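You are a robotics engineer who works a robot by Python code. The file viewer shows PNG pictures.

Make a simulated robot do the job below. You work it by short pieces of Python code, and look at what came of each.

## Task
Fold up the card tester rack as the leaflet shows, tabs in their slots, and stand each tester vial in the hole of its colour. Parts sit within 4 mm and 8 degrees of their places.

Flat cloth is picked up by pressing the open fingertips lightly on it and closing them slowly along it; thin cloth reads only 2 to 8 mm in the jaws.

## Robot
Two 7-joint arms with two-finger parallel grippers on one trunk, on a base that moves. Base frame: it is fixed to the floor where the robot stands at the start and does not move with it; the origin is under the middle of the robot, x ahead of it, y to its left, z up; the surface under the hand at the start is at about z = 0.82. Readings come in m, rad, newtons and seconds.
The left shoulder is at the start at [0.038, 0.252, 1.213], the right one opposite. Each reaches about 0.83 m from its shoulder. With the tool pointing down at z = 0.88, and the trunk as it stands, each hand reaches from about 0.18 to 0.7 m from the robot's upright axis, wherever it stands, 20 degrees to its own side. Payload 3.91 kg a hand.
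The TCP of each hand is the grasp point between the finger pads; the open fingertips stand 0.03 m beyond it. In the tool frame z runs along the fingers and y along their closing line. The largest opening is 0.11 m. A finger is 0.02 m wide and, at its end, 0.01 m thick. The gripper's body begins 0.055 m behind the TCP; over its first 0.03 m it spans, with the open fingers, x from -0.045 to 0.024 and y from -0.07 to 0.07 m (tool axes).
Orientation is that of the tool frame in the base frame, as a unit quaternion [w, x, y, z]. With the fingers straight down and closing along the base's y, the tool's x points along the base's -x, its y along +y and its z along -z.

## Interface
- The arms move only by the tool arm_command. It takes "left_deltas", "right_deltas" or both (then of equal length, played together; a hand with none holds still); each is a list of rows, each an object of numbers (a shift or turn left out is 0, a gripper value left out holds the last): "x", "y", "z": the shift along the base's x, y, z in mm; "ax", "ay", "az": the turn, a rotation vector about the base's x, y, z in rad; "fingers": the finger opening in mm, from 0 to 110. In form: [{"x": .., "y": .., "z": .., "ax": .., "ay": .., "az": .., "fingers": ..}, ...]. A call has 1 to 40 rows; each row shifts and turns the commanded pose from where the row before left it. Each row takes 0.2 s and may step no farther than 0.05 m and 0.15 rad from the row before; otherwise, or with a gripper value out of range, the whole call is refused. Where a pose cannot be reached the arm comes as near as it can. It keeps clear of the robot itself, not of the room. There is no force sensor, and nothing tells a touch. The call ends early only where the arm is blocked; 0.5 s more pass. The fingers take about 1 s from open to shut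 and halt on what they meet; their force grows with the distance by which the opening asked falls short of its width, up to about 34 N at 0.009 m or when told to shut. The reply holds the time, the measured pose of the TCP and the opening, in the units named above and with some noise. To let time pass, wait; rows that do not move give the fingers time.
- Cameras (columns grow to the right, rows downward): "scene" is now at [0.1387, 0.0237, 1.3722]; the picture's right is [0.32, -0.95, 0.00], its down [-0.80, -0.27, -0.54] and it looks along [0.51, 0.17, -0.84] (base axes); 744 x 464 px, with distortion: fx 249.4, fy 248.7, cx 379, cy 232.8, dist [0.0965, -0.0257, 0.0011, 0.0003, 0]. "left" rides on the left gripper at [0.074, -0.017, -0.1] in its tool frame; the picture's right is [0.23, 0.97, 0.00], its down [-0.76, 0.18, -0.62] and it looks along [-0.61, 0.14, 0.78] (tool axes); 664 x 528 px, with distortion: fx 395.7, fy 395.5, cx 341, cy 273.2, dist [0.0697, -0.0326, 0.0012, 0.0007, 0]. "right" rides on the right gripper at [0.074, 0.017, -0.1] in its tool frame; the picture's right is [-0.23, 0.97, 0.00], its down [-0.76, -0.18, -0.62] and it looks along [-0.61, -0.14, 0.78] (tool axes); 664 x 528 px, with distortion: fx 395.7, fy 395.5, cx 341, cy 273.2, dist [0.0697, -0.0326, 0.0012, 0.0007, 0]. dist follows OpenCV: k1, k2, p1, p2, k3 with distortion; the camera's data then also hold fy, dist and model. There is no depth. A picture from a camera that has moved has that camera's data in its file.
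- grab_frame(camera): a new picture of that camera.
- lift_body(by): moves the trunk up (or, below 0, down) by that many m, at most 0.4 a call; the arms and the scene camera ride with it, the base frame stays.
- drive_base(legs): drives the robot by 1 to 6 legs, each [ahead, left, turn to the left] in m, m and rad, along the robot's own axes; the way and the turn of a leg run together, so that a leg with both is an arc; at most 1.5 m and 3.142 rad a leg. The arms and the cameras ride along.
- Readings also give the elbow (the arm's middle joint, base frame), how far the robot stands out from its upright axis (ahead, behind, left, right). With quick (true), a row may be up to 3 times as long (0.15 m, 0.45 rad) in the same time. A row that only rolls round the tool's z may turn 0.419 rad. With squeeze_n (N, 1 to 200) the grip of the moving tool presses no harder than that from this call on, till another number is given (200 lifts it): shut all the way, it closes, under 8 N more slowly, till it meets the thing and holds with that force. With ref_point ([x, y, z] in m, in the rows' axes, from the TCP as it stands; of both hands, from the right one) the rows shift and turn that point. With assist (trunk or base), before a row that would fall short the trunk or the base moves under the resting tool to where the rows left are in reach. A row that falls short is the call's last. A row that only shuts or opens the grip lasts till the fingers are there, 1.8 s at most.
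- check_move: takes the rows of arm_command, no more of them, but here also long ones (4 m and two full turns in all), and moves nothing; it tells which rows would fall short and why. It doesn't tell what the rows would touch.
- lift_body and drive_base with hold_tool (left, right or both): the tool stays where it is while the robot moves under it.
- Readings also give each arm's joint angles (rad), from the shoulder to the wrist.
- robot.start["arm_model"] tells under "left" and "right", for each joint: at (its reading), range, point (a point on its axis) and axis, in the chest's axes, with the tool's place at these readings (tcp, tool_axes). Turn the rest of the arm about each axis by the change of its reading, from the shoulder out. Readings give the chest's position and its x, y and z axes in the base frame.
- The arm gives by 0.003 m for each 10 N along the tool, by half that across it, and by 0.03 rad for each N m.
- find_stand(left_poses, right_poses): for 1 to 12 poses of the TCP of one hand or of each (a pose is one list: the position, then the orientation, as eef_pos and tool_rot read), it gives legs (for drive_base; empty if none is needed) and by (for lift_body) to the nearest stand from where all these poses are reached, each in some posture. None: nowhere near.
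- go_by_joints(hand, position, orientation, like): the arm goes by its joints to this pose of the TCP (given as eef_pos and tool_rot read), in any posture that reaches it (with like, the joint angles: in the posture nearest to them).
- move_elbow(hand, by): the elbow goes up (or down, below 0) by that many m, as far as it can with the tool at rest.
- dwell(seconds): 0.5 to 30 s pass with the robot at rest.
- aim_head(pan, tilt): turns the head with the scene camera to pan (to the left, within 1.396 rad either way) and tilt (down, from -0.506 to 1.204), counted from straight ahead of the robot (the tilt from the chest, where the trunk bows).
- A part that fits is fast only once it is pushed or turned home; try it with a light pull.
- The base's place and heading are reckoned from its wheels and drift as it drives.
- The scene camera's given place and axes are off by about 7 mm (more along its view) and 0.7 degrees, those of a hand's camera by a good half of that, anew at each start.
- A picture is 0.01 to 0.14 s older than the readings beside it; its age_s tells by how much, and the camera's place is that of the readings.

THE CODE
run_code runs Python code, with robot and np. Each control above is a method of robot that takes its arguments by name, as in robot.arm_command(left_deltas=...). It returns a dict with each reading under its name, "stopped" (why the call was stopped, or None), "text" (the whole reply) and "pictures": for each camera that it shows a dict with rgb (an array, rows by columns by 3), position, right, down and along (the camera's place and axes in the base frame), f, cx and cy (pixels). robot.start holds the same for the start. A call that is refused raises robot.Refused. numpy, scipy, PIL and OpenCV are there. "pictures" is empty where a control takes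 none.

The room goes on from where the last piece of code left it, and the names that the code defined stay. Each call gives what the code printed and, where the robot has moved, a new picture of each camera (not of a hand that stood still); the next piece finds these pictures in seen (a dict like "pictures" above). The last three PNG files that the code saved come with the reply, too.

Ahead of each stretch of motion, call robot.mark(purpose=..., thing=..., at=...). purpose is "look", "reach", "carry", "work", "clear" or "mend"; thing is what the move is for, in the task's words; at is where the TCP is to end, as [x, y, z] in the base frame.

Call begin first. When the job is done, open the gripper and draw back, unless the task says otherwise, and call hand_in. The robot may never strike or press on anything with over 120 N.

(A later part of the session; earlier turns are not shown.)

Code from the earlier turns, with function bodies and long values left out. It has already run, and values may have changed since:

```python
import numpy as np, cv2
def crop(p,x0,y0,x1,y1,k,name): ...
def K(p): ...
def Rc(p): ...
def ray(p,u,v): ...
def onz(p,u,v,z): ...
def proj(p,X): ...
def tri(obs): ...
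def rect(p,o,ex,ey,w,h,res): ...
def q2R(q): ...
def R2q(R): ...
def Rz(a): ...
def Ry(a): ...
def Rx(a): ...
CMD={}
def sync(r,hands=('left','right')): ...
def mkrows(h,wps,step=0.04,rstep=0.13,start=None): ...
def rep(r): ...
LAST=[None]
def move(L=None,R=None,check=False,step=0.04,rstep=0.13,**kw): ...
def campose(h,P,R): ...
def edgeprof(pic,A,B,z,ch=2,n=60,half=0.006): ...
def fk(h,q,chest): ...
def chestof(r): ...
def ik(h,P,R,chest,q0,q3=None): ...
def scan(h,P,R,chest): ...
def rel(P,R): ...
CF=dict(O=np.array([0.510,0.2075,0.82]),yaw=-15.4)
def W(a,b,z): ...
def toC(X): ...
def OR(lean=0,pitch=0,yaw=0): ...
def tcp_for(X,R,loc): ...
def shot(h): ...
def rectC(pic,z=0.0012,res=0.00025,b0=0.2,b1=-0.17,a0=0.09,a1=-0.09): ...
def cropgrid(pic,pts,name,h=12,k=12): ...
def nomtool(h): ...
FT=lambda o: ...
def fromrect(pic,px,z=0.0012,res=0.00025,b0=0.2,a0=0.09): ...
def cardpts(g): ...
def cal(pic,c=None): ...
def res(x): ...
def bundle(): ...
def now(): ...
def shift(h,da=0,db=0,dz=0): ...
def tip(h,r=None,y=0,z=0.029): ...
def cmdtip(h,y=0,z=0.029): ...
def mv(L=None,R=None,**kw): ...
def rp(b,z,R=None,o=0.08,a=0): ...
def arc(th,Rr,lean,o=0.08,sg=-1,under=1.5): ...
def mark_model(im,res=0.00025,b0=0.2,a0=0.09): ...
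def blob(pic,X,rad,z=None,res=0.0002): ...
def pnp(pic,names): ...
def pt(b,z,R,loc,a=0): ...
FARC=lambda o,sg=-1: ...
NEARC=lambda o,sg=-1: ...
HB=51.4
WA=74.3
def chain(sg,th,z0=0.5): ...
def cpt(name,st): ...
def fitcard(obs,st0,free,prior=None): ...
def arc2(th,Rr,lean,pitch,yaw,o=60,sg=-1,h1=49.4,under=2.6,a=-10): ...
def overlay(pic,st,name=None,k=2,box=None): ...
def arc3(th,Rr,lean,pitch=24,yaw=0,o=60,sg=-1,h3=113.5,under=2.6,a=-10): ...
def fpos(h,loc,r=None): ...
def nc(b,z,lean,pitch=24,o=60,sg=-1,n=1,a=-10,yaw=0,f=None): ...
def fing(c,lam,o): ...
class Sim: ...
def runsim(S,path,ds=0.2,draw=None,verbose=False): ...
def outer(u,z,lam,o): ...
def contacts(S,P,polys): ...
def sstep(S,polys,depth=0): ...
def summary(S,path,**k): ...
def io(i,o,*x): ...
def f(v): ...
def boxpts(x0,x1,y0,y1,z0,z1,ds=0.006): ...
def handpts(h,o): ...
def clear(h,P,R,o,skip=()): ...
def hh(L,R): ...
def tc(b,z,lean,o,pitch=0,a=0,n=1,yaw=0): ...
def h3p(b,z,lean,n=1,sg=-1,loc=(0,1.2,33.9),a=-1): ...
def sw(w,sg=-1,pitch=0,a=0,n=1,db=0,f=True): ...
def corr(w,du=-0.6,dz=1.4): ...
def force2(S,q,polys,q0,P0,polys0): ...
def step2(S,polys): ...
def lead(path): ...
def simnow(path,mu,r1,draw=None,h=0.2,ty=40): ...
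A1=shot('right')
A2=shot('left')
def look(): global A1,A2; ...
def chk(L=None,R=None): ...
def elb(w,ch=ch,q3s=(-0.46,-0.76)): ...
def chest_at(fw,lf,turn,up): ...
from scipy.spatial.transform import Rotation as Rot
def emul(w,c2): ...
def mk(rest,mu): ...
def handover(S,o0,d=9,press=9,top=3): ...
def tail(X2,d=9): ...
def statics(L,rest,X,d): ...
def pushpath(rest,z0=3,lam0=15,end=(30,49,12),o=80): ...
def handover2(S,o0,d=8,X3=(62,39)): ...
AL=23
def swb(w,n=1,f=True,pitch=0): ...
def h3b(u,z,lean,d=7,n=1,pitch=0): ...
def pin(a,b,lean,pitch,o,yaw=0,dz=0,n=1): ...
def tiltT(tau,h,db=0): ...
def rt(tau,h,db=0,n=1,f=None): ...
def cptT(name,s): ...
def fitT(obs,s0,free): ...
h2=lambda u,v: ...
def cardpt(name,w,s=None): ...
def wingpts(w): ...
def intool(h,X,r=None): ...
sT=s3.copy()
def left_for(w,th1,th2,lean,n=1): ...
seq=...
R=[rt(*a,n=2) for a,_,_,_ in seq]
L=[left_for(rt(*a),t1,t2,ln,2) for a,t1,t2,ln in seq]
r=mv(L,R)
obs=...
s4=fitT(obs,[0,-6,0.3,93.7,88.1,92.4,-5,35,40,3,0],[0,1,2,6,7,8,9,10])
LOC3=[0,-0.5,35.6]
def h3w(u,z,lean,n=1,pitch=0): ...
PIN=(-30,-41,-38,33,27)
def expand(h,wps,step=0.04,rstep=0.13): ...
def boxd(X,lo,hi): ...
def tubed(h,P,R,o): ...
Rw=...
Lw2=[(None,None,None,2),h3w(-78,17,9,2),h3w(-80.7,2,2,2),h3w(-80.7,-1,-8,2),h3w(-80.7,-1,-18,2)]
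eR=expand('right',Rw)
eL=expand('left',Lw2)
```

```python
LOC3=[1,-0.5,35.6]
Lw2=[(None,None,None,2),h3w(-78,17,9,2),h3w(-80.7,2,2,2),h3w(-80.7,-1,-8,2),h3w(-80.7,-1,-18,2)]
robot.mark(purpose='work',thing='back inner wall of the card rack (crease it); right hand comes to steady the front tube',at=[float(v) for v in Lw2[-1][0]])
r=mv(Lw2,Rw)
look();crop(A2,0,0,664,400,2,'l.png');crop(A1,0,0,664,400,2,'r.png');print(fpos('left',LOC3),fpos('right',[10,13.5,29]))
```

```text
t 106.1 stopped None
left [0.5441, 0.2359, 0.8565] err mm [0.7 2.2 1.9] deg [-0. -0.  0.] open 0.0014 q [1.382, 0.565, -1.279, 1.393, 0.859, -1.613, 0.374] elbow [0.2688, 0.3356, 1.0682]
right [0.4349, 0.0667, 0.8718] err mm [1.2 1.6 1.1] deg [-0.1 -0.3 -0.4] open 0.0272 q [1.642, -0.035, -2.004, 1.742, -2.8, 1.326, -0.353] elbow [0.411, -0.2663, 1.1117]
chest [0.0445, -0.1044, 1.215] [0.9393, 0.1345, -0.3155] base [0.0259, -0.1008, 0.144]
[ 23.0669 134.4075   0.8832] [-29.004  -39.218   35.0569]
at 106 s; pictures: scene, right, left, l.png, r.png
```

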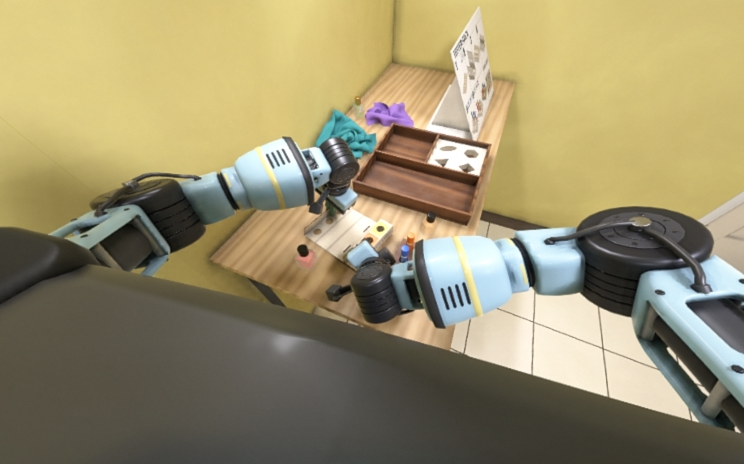

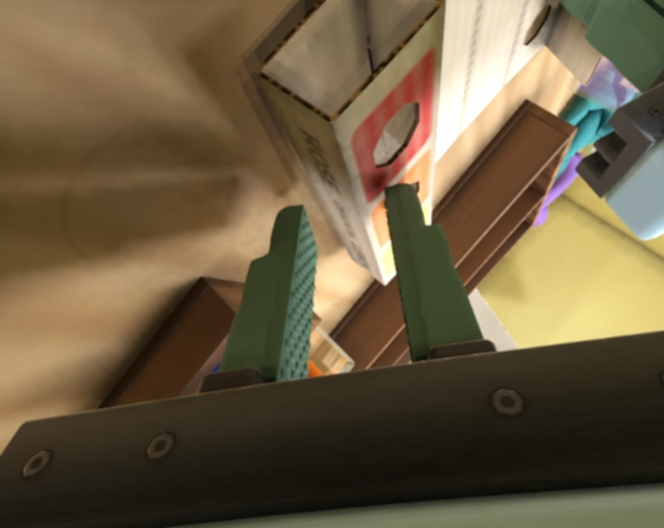

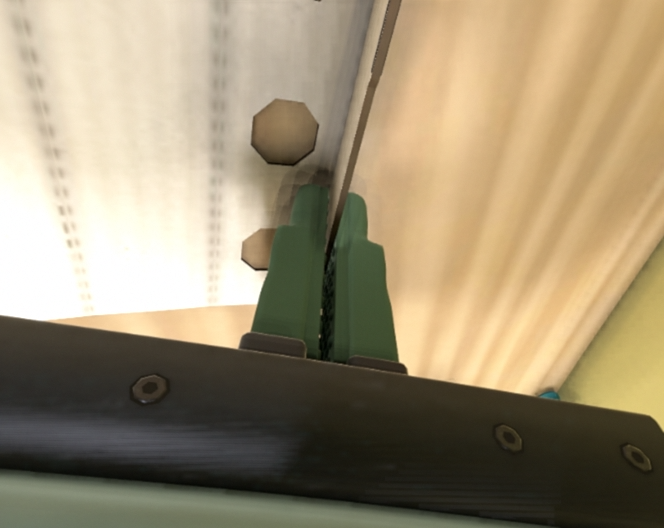

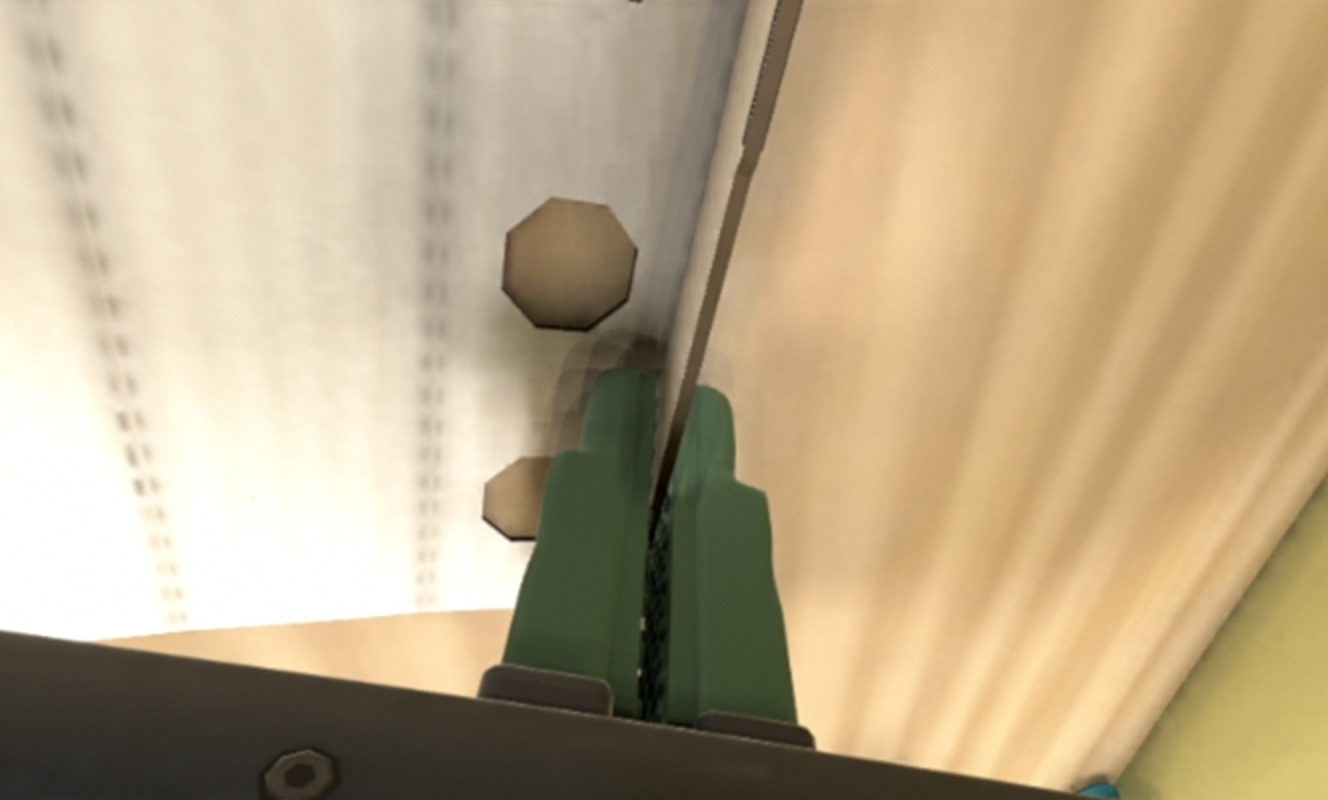

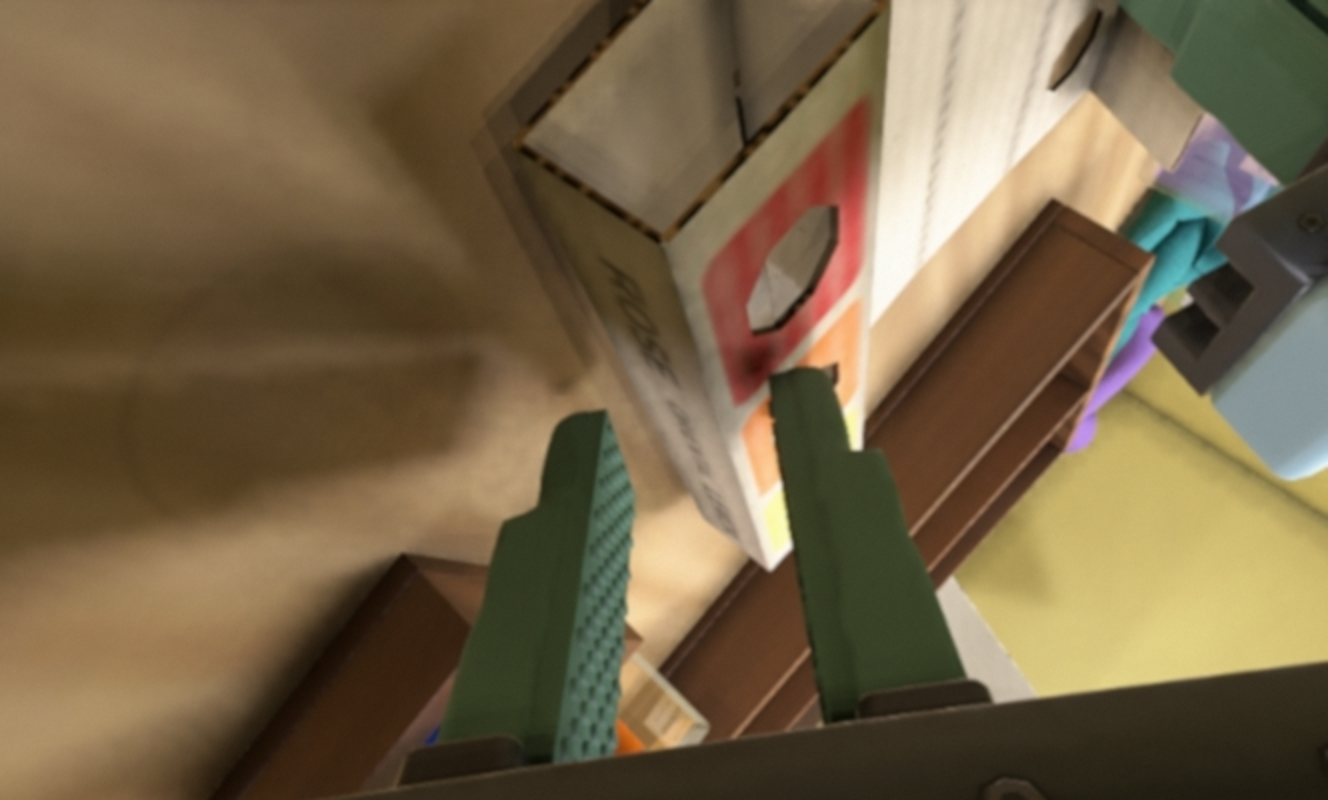

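```python
obs=[(A2,(1,1,0,19.4),h2(570,264)),(A2,(1,1,WA),h2(425,613)),(A2,(1,0,WA),h2(178,632)),(A2,(1,3,-26),h2(737,176)),
(A1,(-1,0,-WA),h2(527,144)),(A1,(-1,1,-WA),h2(665,234)),(A1,(-1,1,-45.5,19.4),h2(790,268)),(A1,(-1,1,WA),h2(770,566)),(A1,(1,2,WA),h2(1090,92)),(A1,(1,3,WA),h2(1174,168))]
s5=fitT(obs,[0,2,0,91,89,91,0,0,106,0,0],[0,1,2,3,4,8,10])
for n in((1,2,AL),(1,3,AL)): print(n,intool('left',cptT(n,s5)).round(1),(toC(cptT(n,s5))*1e3).round(1))
```

```text
state [  1.6   1.9   1.   96.2  79.3  91.    0.    0.  111.7   0.    4.6] res [  3.3   4.3   4.    7.1   2.3   7.   -1.6   1.  -12.8  -1.5  -6.6  -3.    0.2  -0.2   0.5  -4.7   9.9  -1.9   7.3   6.8]
(1, 2, 23) [ 1.9  0.7 31.6] [ 22.2 134.4   5.1]
(1, 3, 23) [ 1.6 -1.9 -9.5] [ 22.4 119.2  43.4]
at 106 s; pictures: none, as the robot has not moved
```

```python
s5=fitT(obs,[0,2,0,91,89,91,0,0,106,0,0],[0,1,2,3,4,6,7,8,9,10])
s6=fitT(obs[:4],[0,2,0,91,89,91,0,0,106,0,0],[0,1,2,8])
s7=fitT(obs[4:],[0,2,0,91,89,91,0,0,106,0,0],[0,1,2,3,4,8])
overlay(A1,[0,2,0,91,89,91,0,0,106],'r.png',k=2,box=(150,0,664,330));overlay(A2,[0,2,0,91,89,91,0,0,106],'l.png',k=2,box=(0,0,500,350));
```

```text
state [  1.3   2.    0.3  89.3  90.6  91.    2.3  -0.2 109.8  -3.9   7.8] res [-1.   0.5  0.4 -0.   0.8  0.1  0.3  0.6 -3.2 -2.   1.6  1.6 -0.1  0.1  2.   1.  -0.7 -3.2 -0.1  2.2]
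state [  1.1   1.6   0.4  91.   89.   91.    0.    0.  108.7   0.    0. ] res [-0.9  0.4  0.3  0.1  0.6 -1.9 -0.1  0.3]
state [  9.5   6.4   0.7  92.6  82.   91.    0.    0.  107.7   0.    0. ] res [ 0.7 -0.2 -2.6 -0.8 -1.1  1.3 -1.  -8.8  3.7  1.8  3.6  6.3]
at 106 s; pictures: r.png, l.png
```

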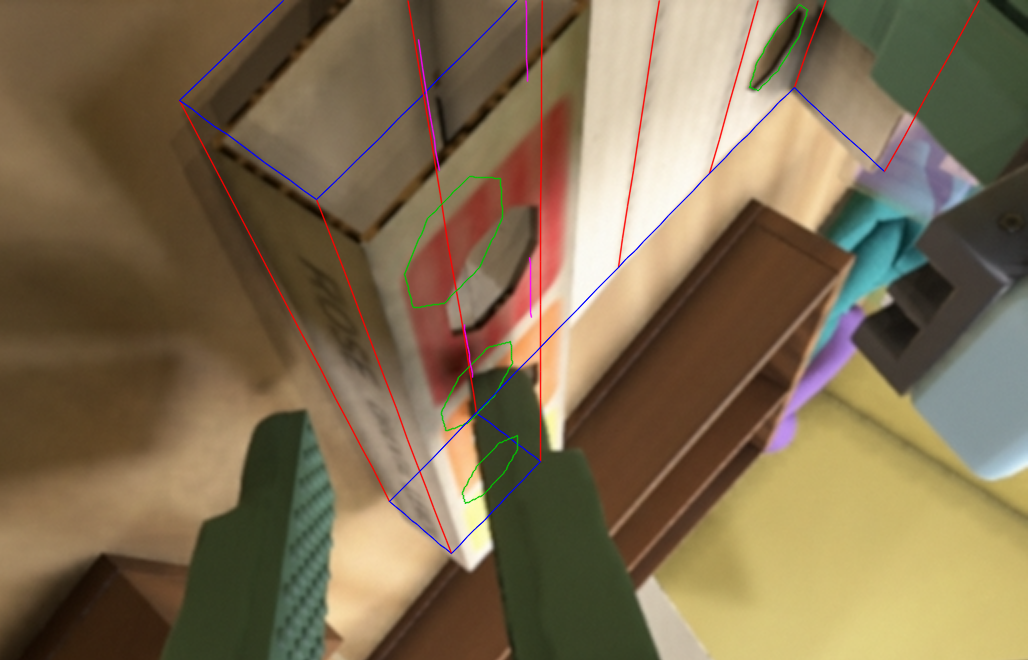

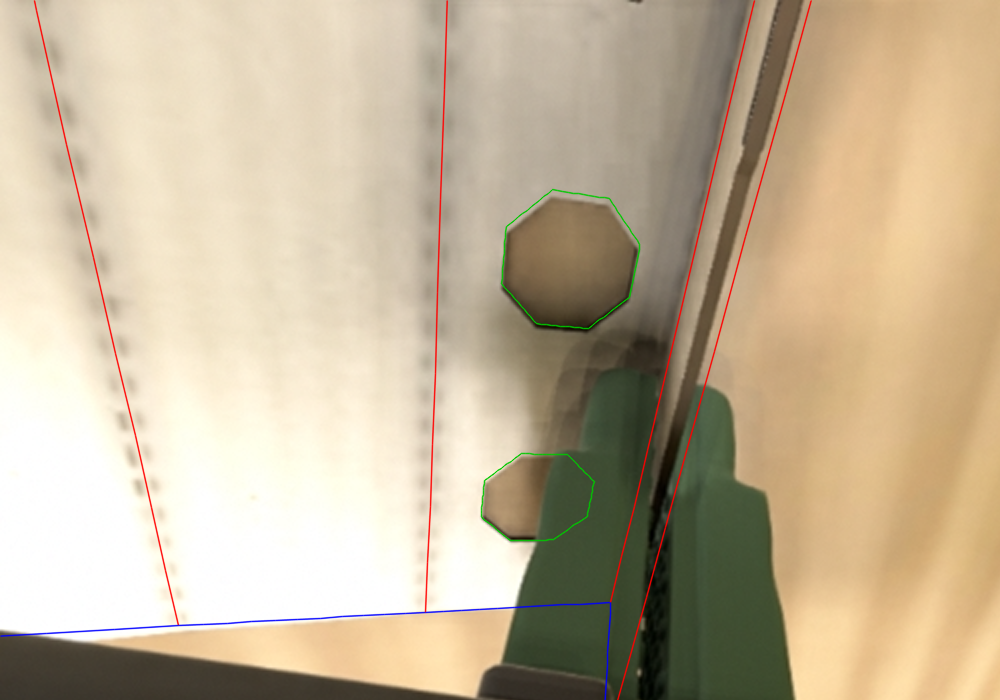

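```python
CMD['left']=(CMD['left'][0]+[0.0005,0.002,0.0005],CMD['left'][1])
CMD['right']=(CMD['right'][0]+[0.0006,0.0008,0.0005],CMD['right'][1])
CF['O']=W(0.0011,0.0017,0);CF['yaw']+=0.35
print((toC(CMD['left'][0]+CMD['left'][1].apply(np.array(LOC3)*1e-3))*1e3).round(1))
Rw=[(shift('right',db=-0.001,dz=-0.012),None,None,3)]
def arc(ang,rad,lean,n=1): return h3w(-rad*np.cos(np.radians(ang)),0.5+rad*np.sin(np.radians(ang)),lean,n)
Lc=[arc(12,79.8,-18,2),arc(30,79,-19,2),arc(48,79,-21,2),arc(64,79,-24,2),arc(79,79,-28,2)]
rel=[outer(-21,84,-25,20),outer(-35,81,-20,42),outer(-50,73,-13,64),outer(-64,62,-6,84)]
Lr=[swb(w) for w in rel]
wp=(Rw[0][0],CMD['right'][1],27)
print([hh(l,wp) for l in expand('left',Lc+Lr)],chk(Lc+Lr,Rw),clear('right',*wp))
robot.mark(purpose='work',thing='front tube of the card rack (hold it down)',at=[float(v) for v in Rw[0][0]])
r=mv(R=Rw)
look();crop(A1,150,0,664,330,2,'r.png');print(fpos('left',LOC3),fpos('right',[10,13.5,29]))
```

```text
[ 22.7 132.3  -0.5]
[86, 86, 83, 81, 72, 65, 56, 48, 40, 34, 35, 41, 51, 62] 14 rows: every row is in reach fingers-stand 19
t 107.1 stopped None
left [0.5441, 0.2359, 0.8564] err mm [0.2 0.2 1.3] deg [-0.  -0.1  0. ] open 0.0014 q [1.382, 0.565, -1.279, 1.391, 0.859, -1.611, 0.374] elbow [0.2688, 0.3356, 1.0682]
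right [0.4337, 0.0659, 0.8628] err mm [-0.4  1.   3.6] deg [ 0.5 -0.7 -0.3] open 0.0279 q [1.621, -0.035, -2.016, 1.726, -2.831, 1.312, -0.337] elbow [0.4095, -0.2708, 1.1077]
chest [0.045, -0.1038, 1.2132] [0.9396, 0.1345, -0.3148] base [0.0259, -0.1008, 0.144]
[ 22.8471 132.5797   0.7841] [-31.2941 -41.6165  26.4491]
at 107 s; pictures: scene, right, r.png
```

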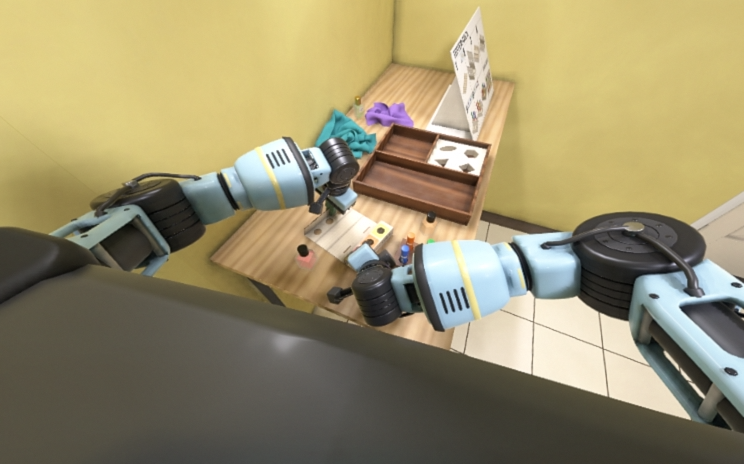

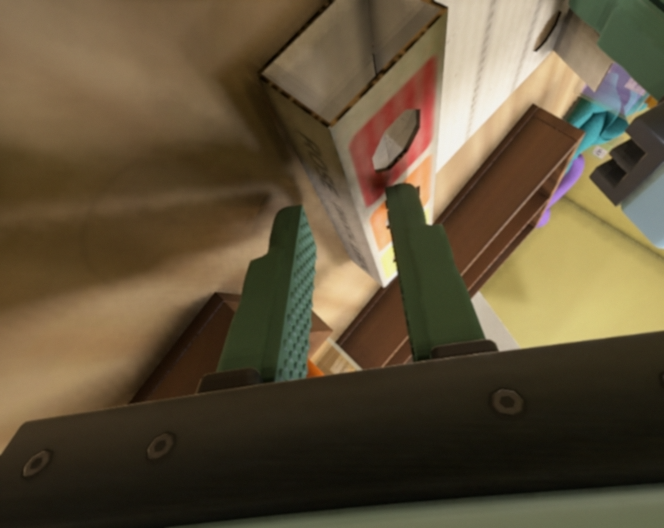

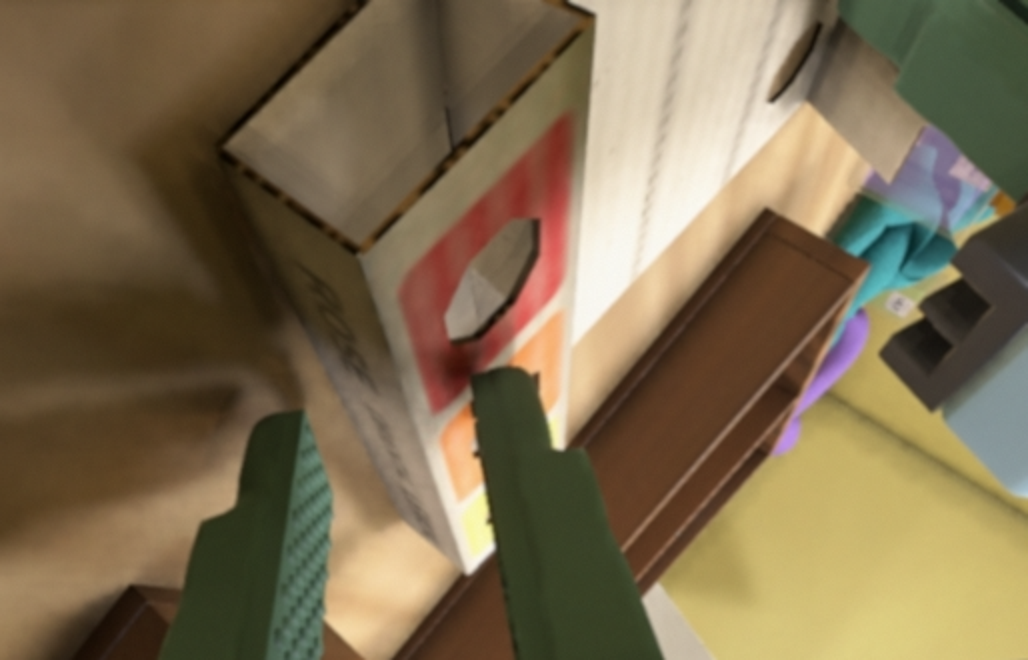

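```python
robot.mark(purpose='work',thing='back outer wall of the card rack (fold it up)',at=[float(v) for v in Lc[-1][0]])
r=mv(L=Lc)
look();crop(A2,0,0,664,400,2,'l.png');crop(A1,150,0,664,400,2,'r.png');print(fpos('left',LOC3)-[0,HB,0],fpos('right',[10,13.5,29]))
```

```text
t 109.8 stopped None
left [0.5253, 0.1653, 0.9312] err mm [-0.6 -1.1 -0.1] deg [ 0.2 -0.   0.1] open 0.0014 q [1.55, 0.473, -1.414, 1.592, 0.874, -1.88, 0.632] elbow [0.3006, 0.3149, 1.1066]
right [0.4336, 0.0634, 0.8641] err mm [-0.5 -1.5  4.9] deg [ 0.8 -0.8 -0.5] open 0.0279 q [1.627, -0.03, -2.012, 1.738, -2.833, 1.325, -0.333] elbow [0.4092, -0.2695, 1.1061]
chest [0.0456, -0.1042, 1.2139] [0.9384, 0.1345, -0.3183] base [0.026, -0.1008, 0.144]
[22.6625 13.98   77.9963] [-30.6635 -43.9954  27.9178]
at 110 s; pictures: scene, left, l.png, r.png
```

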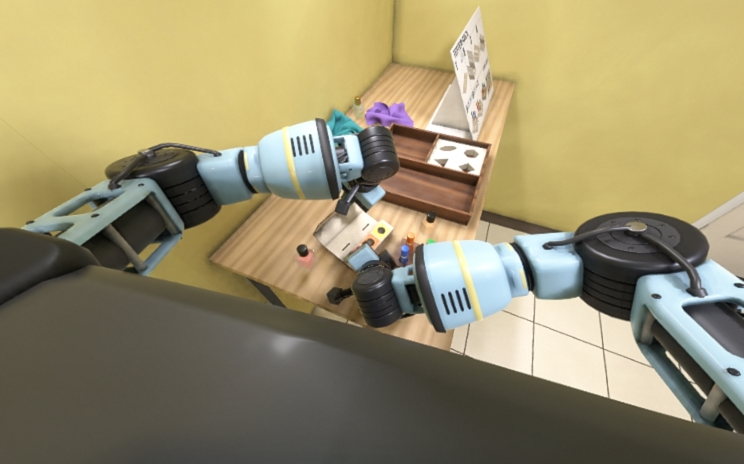

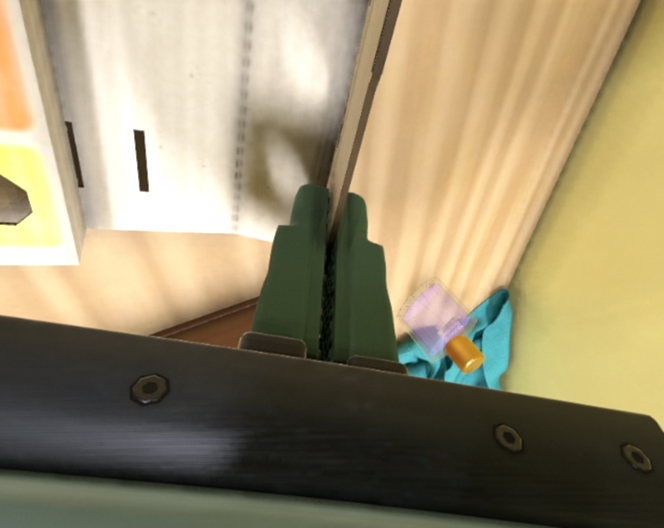

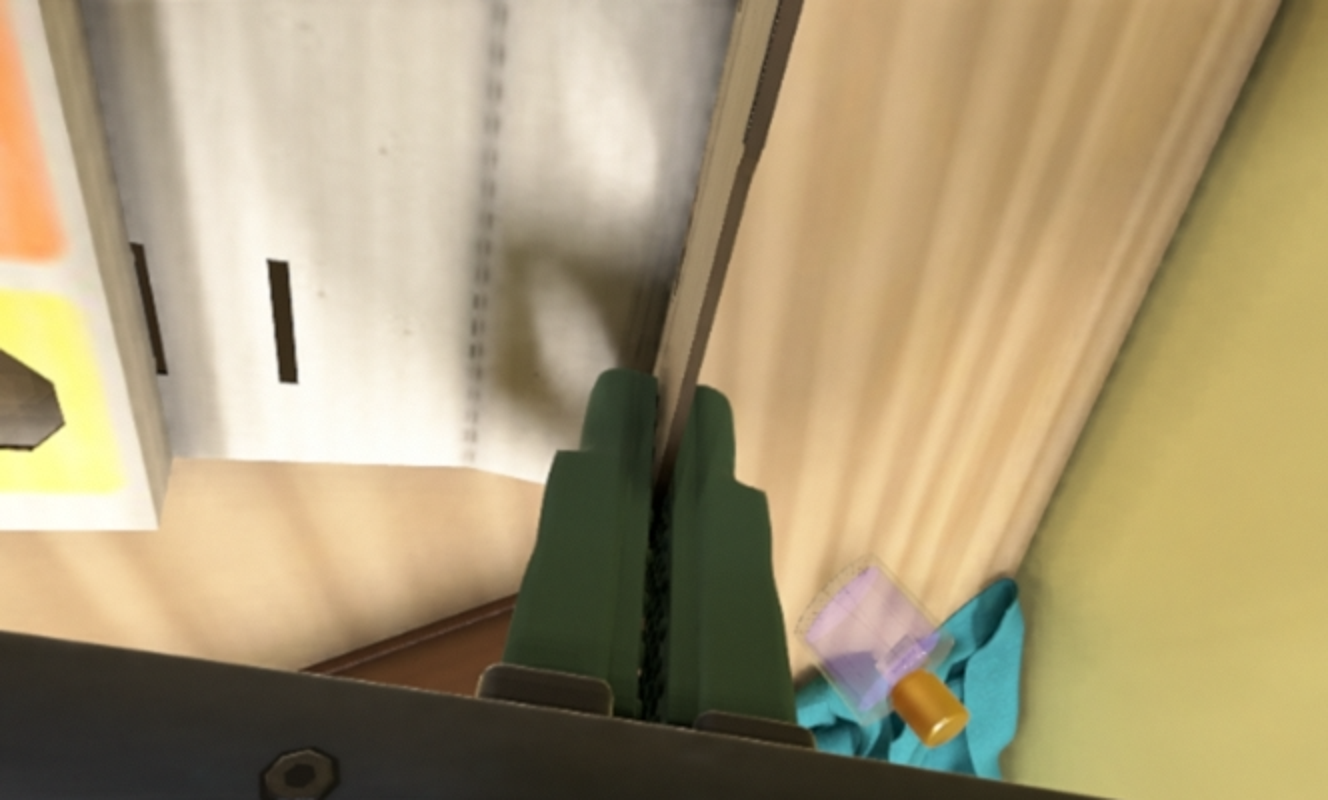

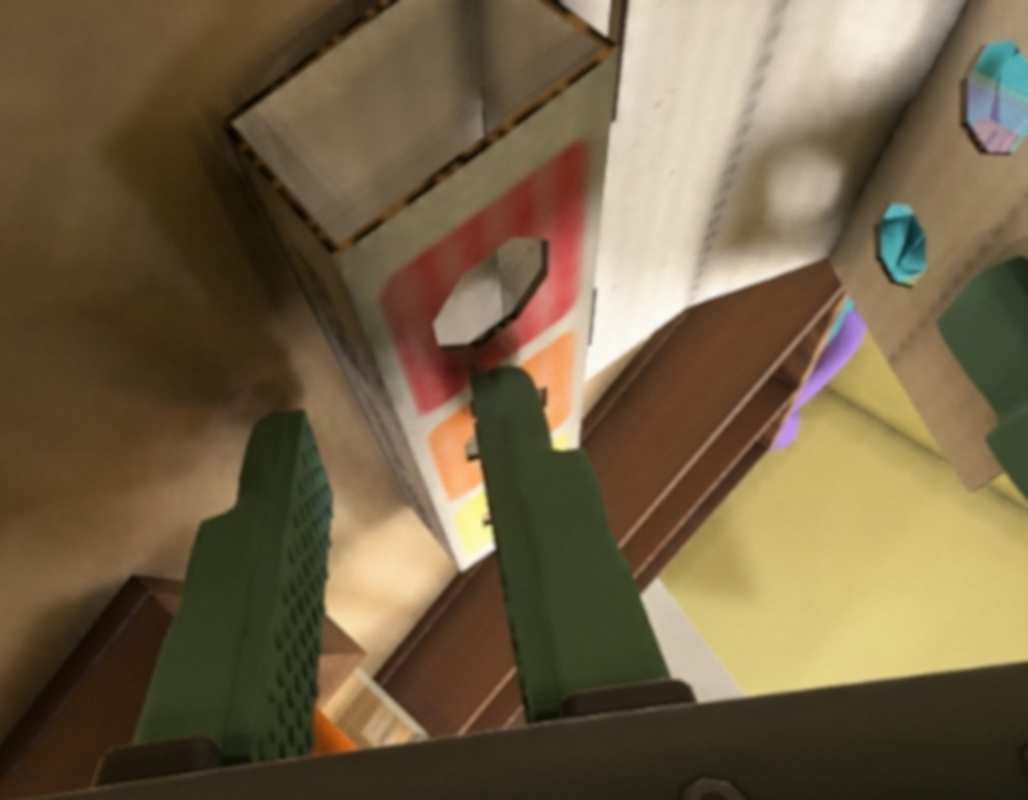

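```python
r2=lambda u,v:((u+.5)/2-.5+150,(v+.5)/2-.5)
obs=[(A2,(1,0,WA),h2(469,467)),(A2,(0,12.05,53.2),h2(289,382)),(A2,(0,12.05,26),h2(278,261)),(A2,(-1,2,WA),h2(156,526)),(A2,(-1,3,WA),h2(173,458)),(A2,(1,3,-26),h2(737,176)),
(A1,(-1,0,-WA),r2(236,123)),(A1,(-1,1,-WA),r2(339,243)),(A1,(-1,2,-WA),r2(604,44)),(A1,(-1,1,-45.5,19.4),r2(491,292)),(A1,(-1,1,WA),r2(462,567)),
(A1,(1,0,WA),r2(690,308)),(A1,(1,1,WA),r2(829,259)),(A1,(1,2,WA),r2(893,362)),(A1,(1,3,WA),r2(972,490)),(A1,(1,1,45.5,19.4),r2(902,244)),(A1,(1,1,0,19.4),r2(999,97))]
s8=fitT(obs,[0,0,0,91,89,91,50,40,30,8,0],list(range(11)))
for n in((1,0,AL),(1,1,AL),(1,2,AL),(1,3,AL)): print(n,intool('left',cptT(n,s8)).round(1),(toC(cptT(n,s8))*1e3).round(1))
```

```text
state [ 1.1  1.5  0.  91.8 89.4 89.5 17.2 92.4 -3.5 11.9 -0.9] res [-0.7 -0.3 -0.1 -0.5  0.  -0.3 -2.1 -1.   0.1 -2.3 -1.   3.5 -2.7 -1.3  1.7  1.5  1.   0.8 -0.3 -0.8  1.6  0.1  0.2 -1.1  1.4 -3.3 -1.   0.6  0.5  0.8  0.6
 -1.2  0.3 -1. ]
(1, 0, 23) [ -0.4 -40.7  78.5] [24.  50.3 21.1]
(1, 1, 23) [-0.4  1.1 77.9] [24.  86.8 41.5]
(1, 2, 23) [-0.4 -1.2 39. ] [24.  66.4 74.6]
(1, 3, 23) [-0.3 -1.1 -2.2] [ 24.  47. 111.]
at 110 s; pictures: none, as the robot has not moved
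```

```python
def h3t(t1,t2,lean,n=1):
    P,_=chain(1,[t1,t2,0]);return h3w(HB-P[2][0],P[2][1],lean,n)
L1=[h3t(22,72,-27,2),h3t(8,78,-26,2)]
Rp=[(shift('right',db=0.001,dz=0.009),None,None,1),(shift('right',db=0.025,dz=0.009),None,None,2),(shift('right',db=0.025,dz=-0.001),None,None,2)]
L2=[h3t(28,66,-25,2),h3t(48,48,-24,2),h3t(68,30,-24,2)]
wp=(Rp[-1][0],CMD['right'][1],27)
print([hh(l,wp) for l in expand('left',L1+L2)],chk(L1+L2,Rp),clear('right',*wp))
print([(toC(w[0]+w[1].apply(np.array(LOC3)*1e-3))*1e3).round(1) for w in L1+L2])
```

```text
[27, 27, 28, 30, 29, 29, 30, 31, 31, 31] 10 rows: every row is in reach body-table 21
[array([23. , 87.4, 55. ]), array([23. , 95.5, 45.1]), array([23. , 85.6, 58.9]), array([23. , 75.3, 70.3]), array([23. , 61.6, 77.8])]
at 110 s; pictures: scene
```

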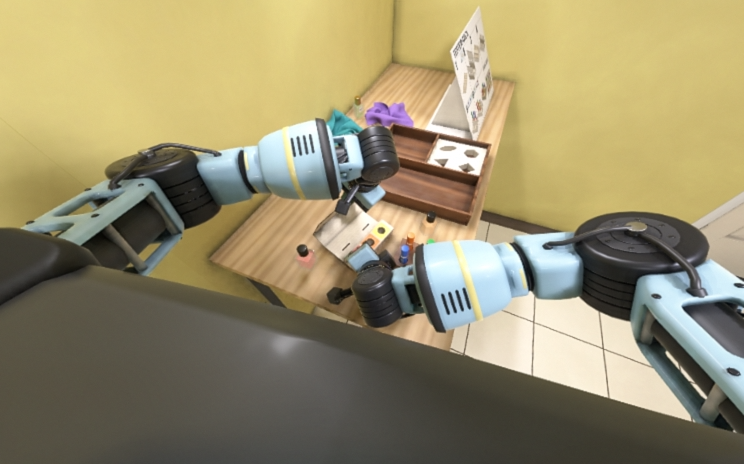

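```python
L1=[h3t(12,80,-26,3)]
Rp=[(None,None,None,3)]+Rp
robot.mark(purpose='mend',thing='card rack (hold it down nearer the back crease)',at=[float(v) for v in Rp[-1][0]])
r=mv(L1,Rp)
look();crop(A2,0,0,664,400,2,'l.png');crop(A1,150,0,664,400,2,'r.png');print(fpos('left',LOC3)-[0,HB,0],fpos('right',[10,13.5,29]))
```

```text
t 111.6 stopped None
left [0.5309, 0.1905, 0.901] err mm [-1.6 -0.6 -0.9] deg [ 0.4 -0.  -0. ] open 0.0014 q [1.51, 0.511, -1.414, 1.539, 0.855, -1.784, 0.574] elbow [0.2903, 0.3244, 1.0969]
right [0.4413, 0.0893, 0.8645] err mm [0.8 0.2 6.3] deg [ 0.2 -0.5 -0.5] open 0.0279 q [1.618, -0.093, -1.993, 1.632, -2.796, 1.286, -0.372] elbow [0.4005, -0.2475, 1.1031]
chest [0.0455, -0.1042, 1.2141] [0.9385, 0.1344, -0.318] base [0.0259, -0.1009, 0.144]
[21.6118 38.728  47.275 ] [-29.9263 -17.1474  27.9843]
at 112 s; pictures: scene, right, left, l.png, r.png
```

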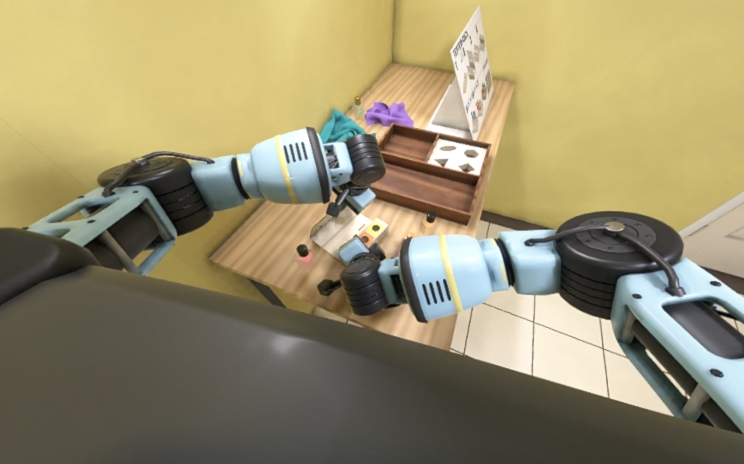

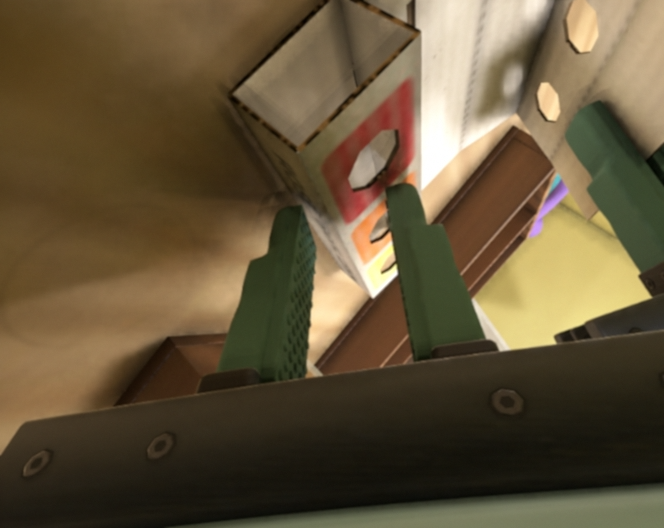

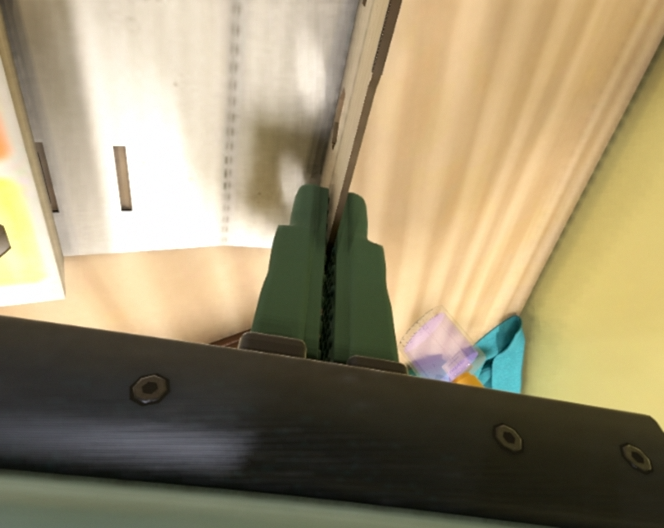

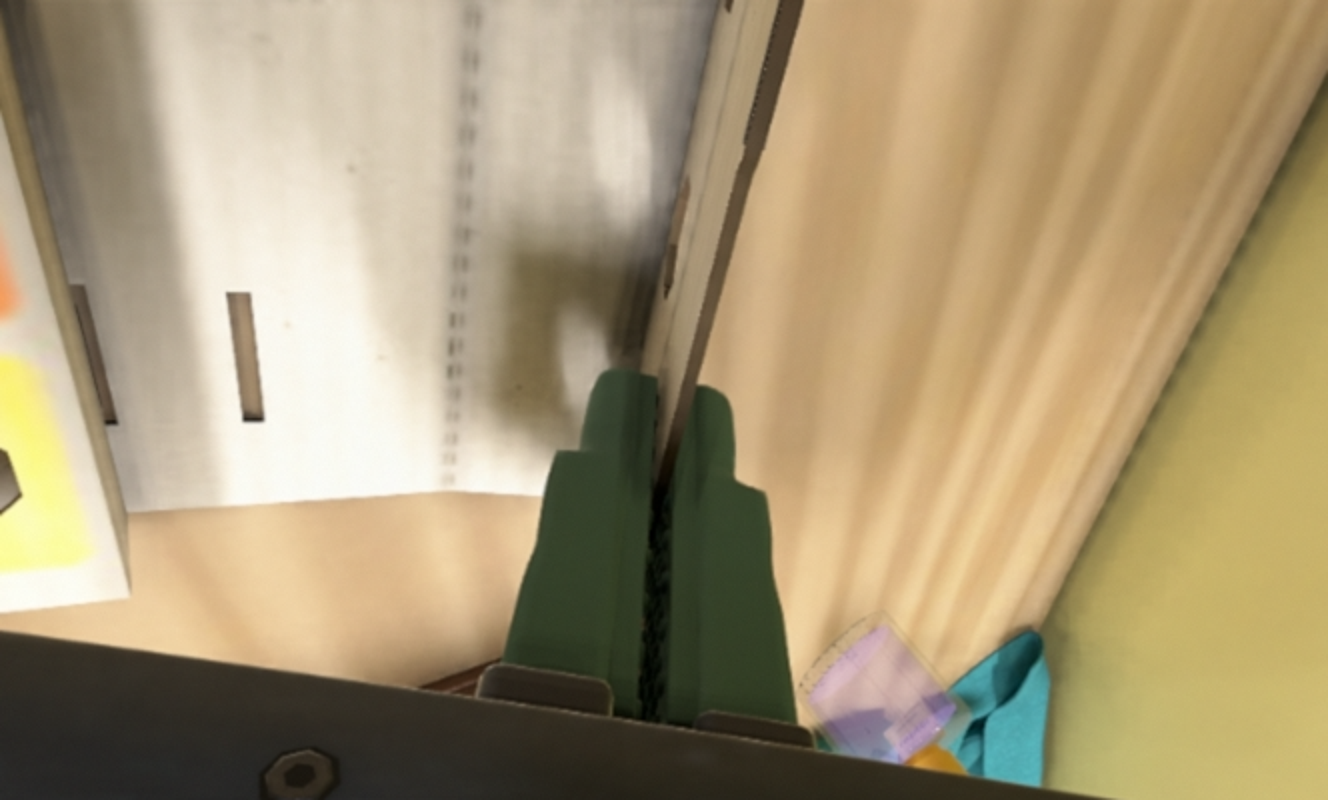

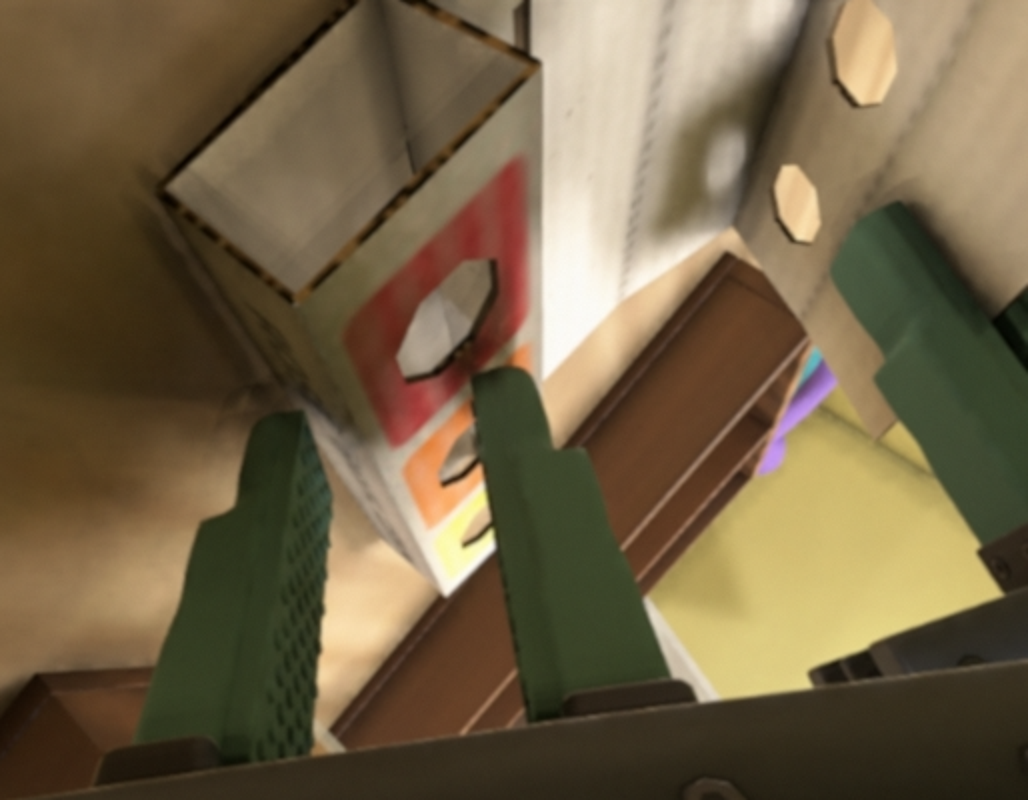

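```python
obs=[(A2,(1,0,WA),h2(449,492)),(A2,(0,12.05,53.2),h2(254,420)),(A2,(0,12.05,26),h2(238,293)),(A2,(-1,2,WA),h2(127,594)),(A2,(-1,3,WA),h2(127,513)),(A2,(1,3,-26),h2(737,176)),
(A1,(-1,0,-WA),r2(169,190)),(A1,(-1,1,-WA),r2(296,293)),(A1,(-1,2,-WA),r2(530,63)),(A1,(-1,1,-45.5,19.4),r2(447,320)),(A1,(-1,1,WA),r2(447,592)),
(A1,(1,0,WA),r2(622,301)),(A1,(1,1,WA),r2(733,228)),(A1,(1,3,WA),r2(876,438)),(A1,(1,1,45.5,19.4),r2(797,203)),(A1,(1,1,0,19.4),r2(864,51))]
s9=fitT(obs,[0,12,0,91,89,91,15,95,5,0,0],list(range(11)))
for n in((1,0,AL),(1,1,AL),(1,2,AL),(1,3,AL)): print(n,intool('left',cptT(n,s9)).round(1),(toC(cptT(n,s9))*1e3).round(1))
for loc in([10,14,29],[-10,14,29],[10,-14,29],[-10,-14,29],[10,-24,29]): print(loc,fpos('right',loc).round(1))
print([(toC(cptT((-1,k,-30),s9))*1e3).round(1) for k in range(4)])
```

```text
state [ -0.   15.    0.3  91.   89.6  88.6  12.6 104.1  -4.1   0.9  -0.4] res [-0.9 -0.7 -0.9  1.  -1.5  0.6 -3.2  2.1  0.   0.2 -2.1  2.9 -2.3 -1.8  2.4  1.2 -0.5 -0.2 -0.2 -2.2  2.2 -1.5  0.3 -2.   3.  -4.9  3.3 -0.4  0.  -1.1 -1.
 -0.7]
(1, 0, 23) [ -0.2 -42.   65.9] [22.8 66.4  1.7]
(1, 1, 23) [-0.  -1.2 75.2] [ 22.6 107.1  11.5]
(1, 2, 23) [-0.  -2.  36.3] [22.7 89.1 46. ]
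(1, 3, 23) [-0.1  0.1 -4.9] [22.7 72.7 83.8]
[10, 14, 29] [-29.9 -16.8  28.3]
[-10, 14, 29] [-13.3 -23.7  37. ]
[10, -14, 29] [-30.1 -38.7  10.9]
[-10, -14, 29] [-13.5 -45.7  19.6]
[10, -24, 29] [-30.2 -46.6   4.7]
[array([-29.8, -36.6,   0.1]), array([-29.8, -36.6,  25.7]), array([-30. ,   1.9,  25.9]), array([-30. ,   2.7,   0.5])]
at 112 s; pictures: none, as the robot has not moved
```

```python
CF['O']=W(0,0.015,0);CF['yaw']+=0.2
L2=[h3t(26,92,-26,2),h3t(42,74,-25,2),h3t(58,55,-24,2),h3t(73,37,-24,2)]
wp=(CMD['right'][0],CMD['right'][1],27)
print((toC(CMD['left'][0]+CMD['left'][1].apply(np.array(LOC3)*1e-3))*1e3).round(1),[(toC(w[0]+w[1].apply(np.array(LOC3)*1e-3))*1e3).round(1) for w in L2],[hh(l,wp) for l in expand('left',L2)])
robot.mark(purpose='work',thing='back outer wall of the card rack (fold it up)',at=[float(v) for v in L2[-1][0]])
r=mv(L=L2)
look();crop(A2,0,0,664,400,2,'l.png');crop(A1,150,0,664,400,2,'r.png');print(fpos('left',LOC3)-[0,HB,0],fpos('right',[10,13.5,29]))
```

```text
[23.3 75.8 48.1] [array([23. , 70.7, 53.2]), array([23. , 65.4, 63.4]), array([23. , 58.4, 71.8]), array([23. , 50.3, 77. ])] [28, 27, 27, 29, 30, 31, 31, 31]
t 113.5 stopped None
left [0.5262, 0.1675, 0.9295] err mm [ 0.1 -0.1 -1.9] deg [ 0.3  0.  -0.1] open 0.0014 q [1.534, 0.49, -1.367, 1.59, 0.911, -1.859, 0.606] elbow [0.2963, 0.3185, 1.1046]
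right [0.4413, 0.0894, 0.865] err mm [0.8 0.3 6.8] deg [ 0.6 -0.7 -0.4] open 0.0278 q [1.618, -0.091, -1.995, 1.635, -2.805, 1.286, -0.367] elbow [0.4011, -0.2481, 1.1049]
chest [0.0458, -0.1041, 1.2139] [0.9383, 0.1344, -0.3185] base [0.026, -0.1009, 0.144]
[23.098  -0.9349 75.2534] [-30.076  -31.8155  28.7334]
at 114 s; pictures: scene, left, l.png, r.png
```

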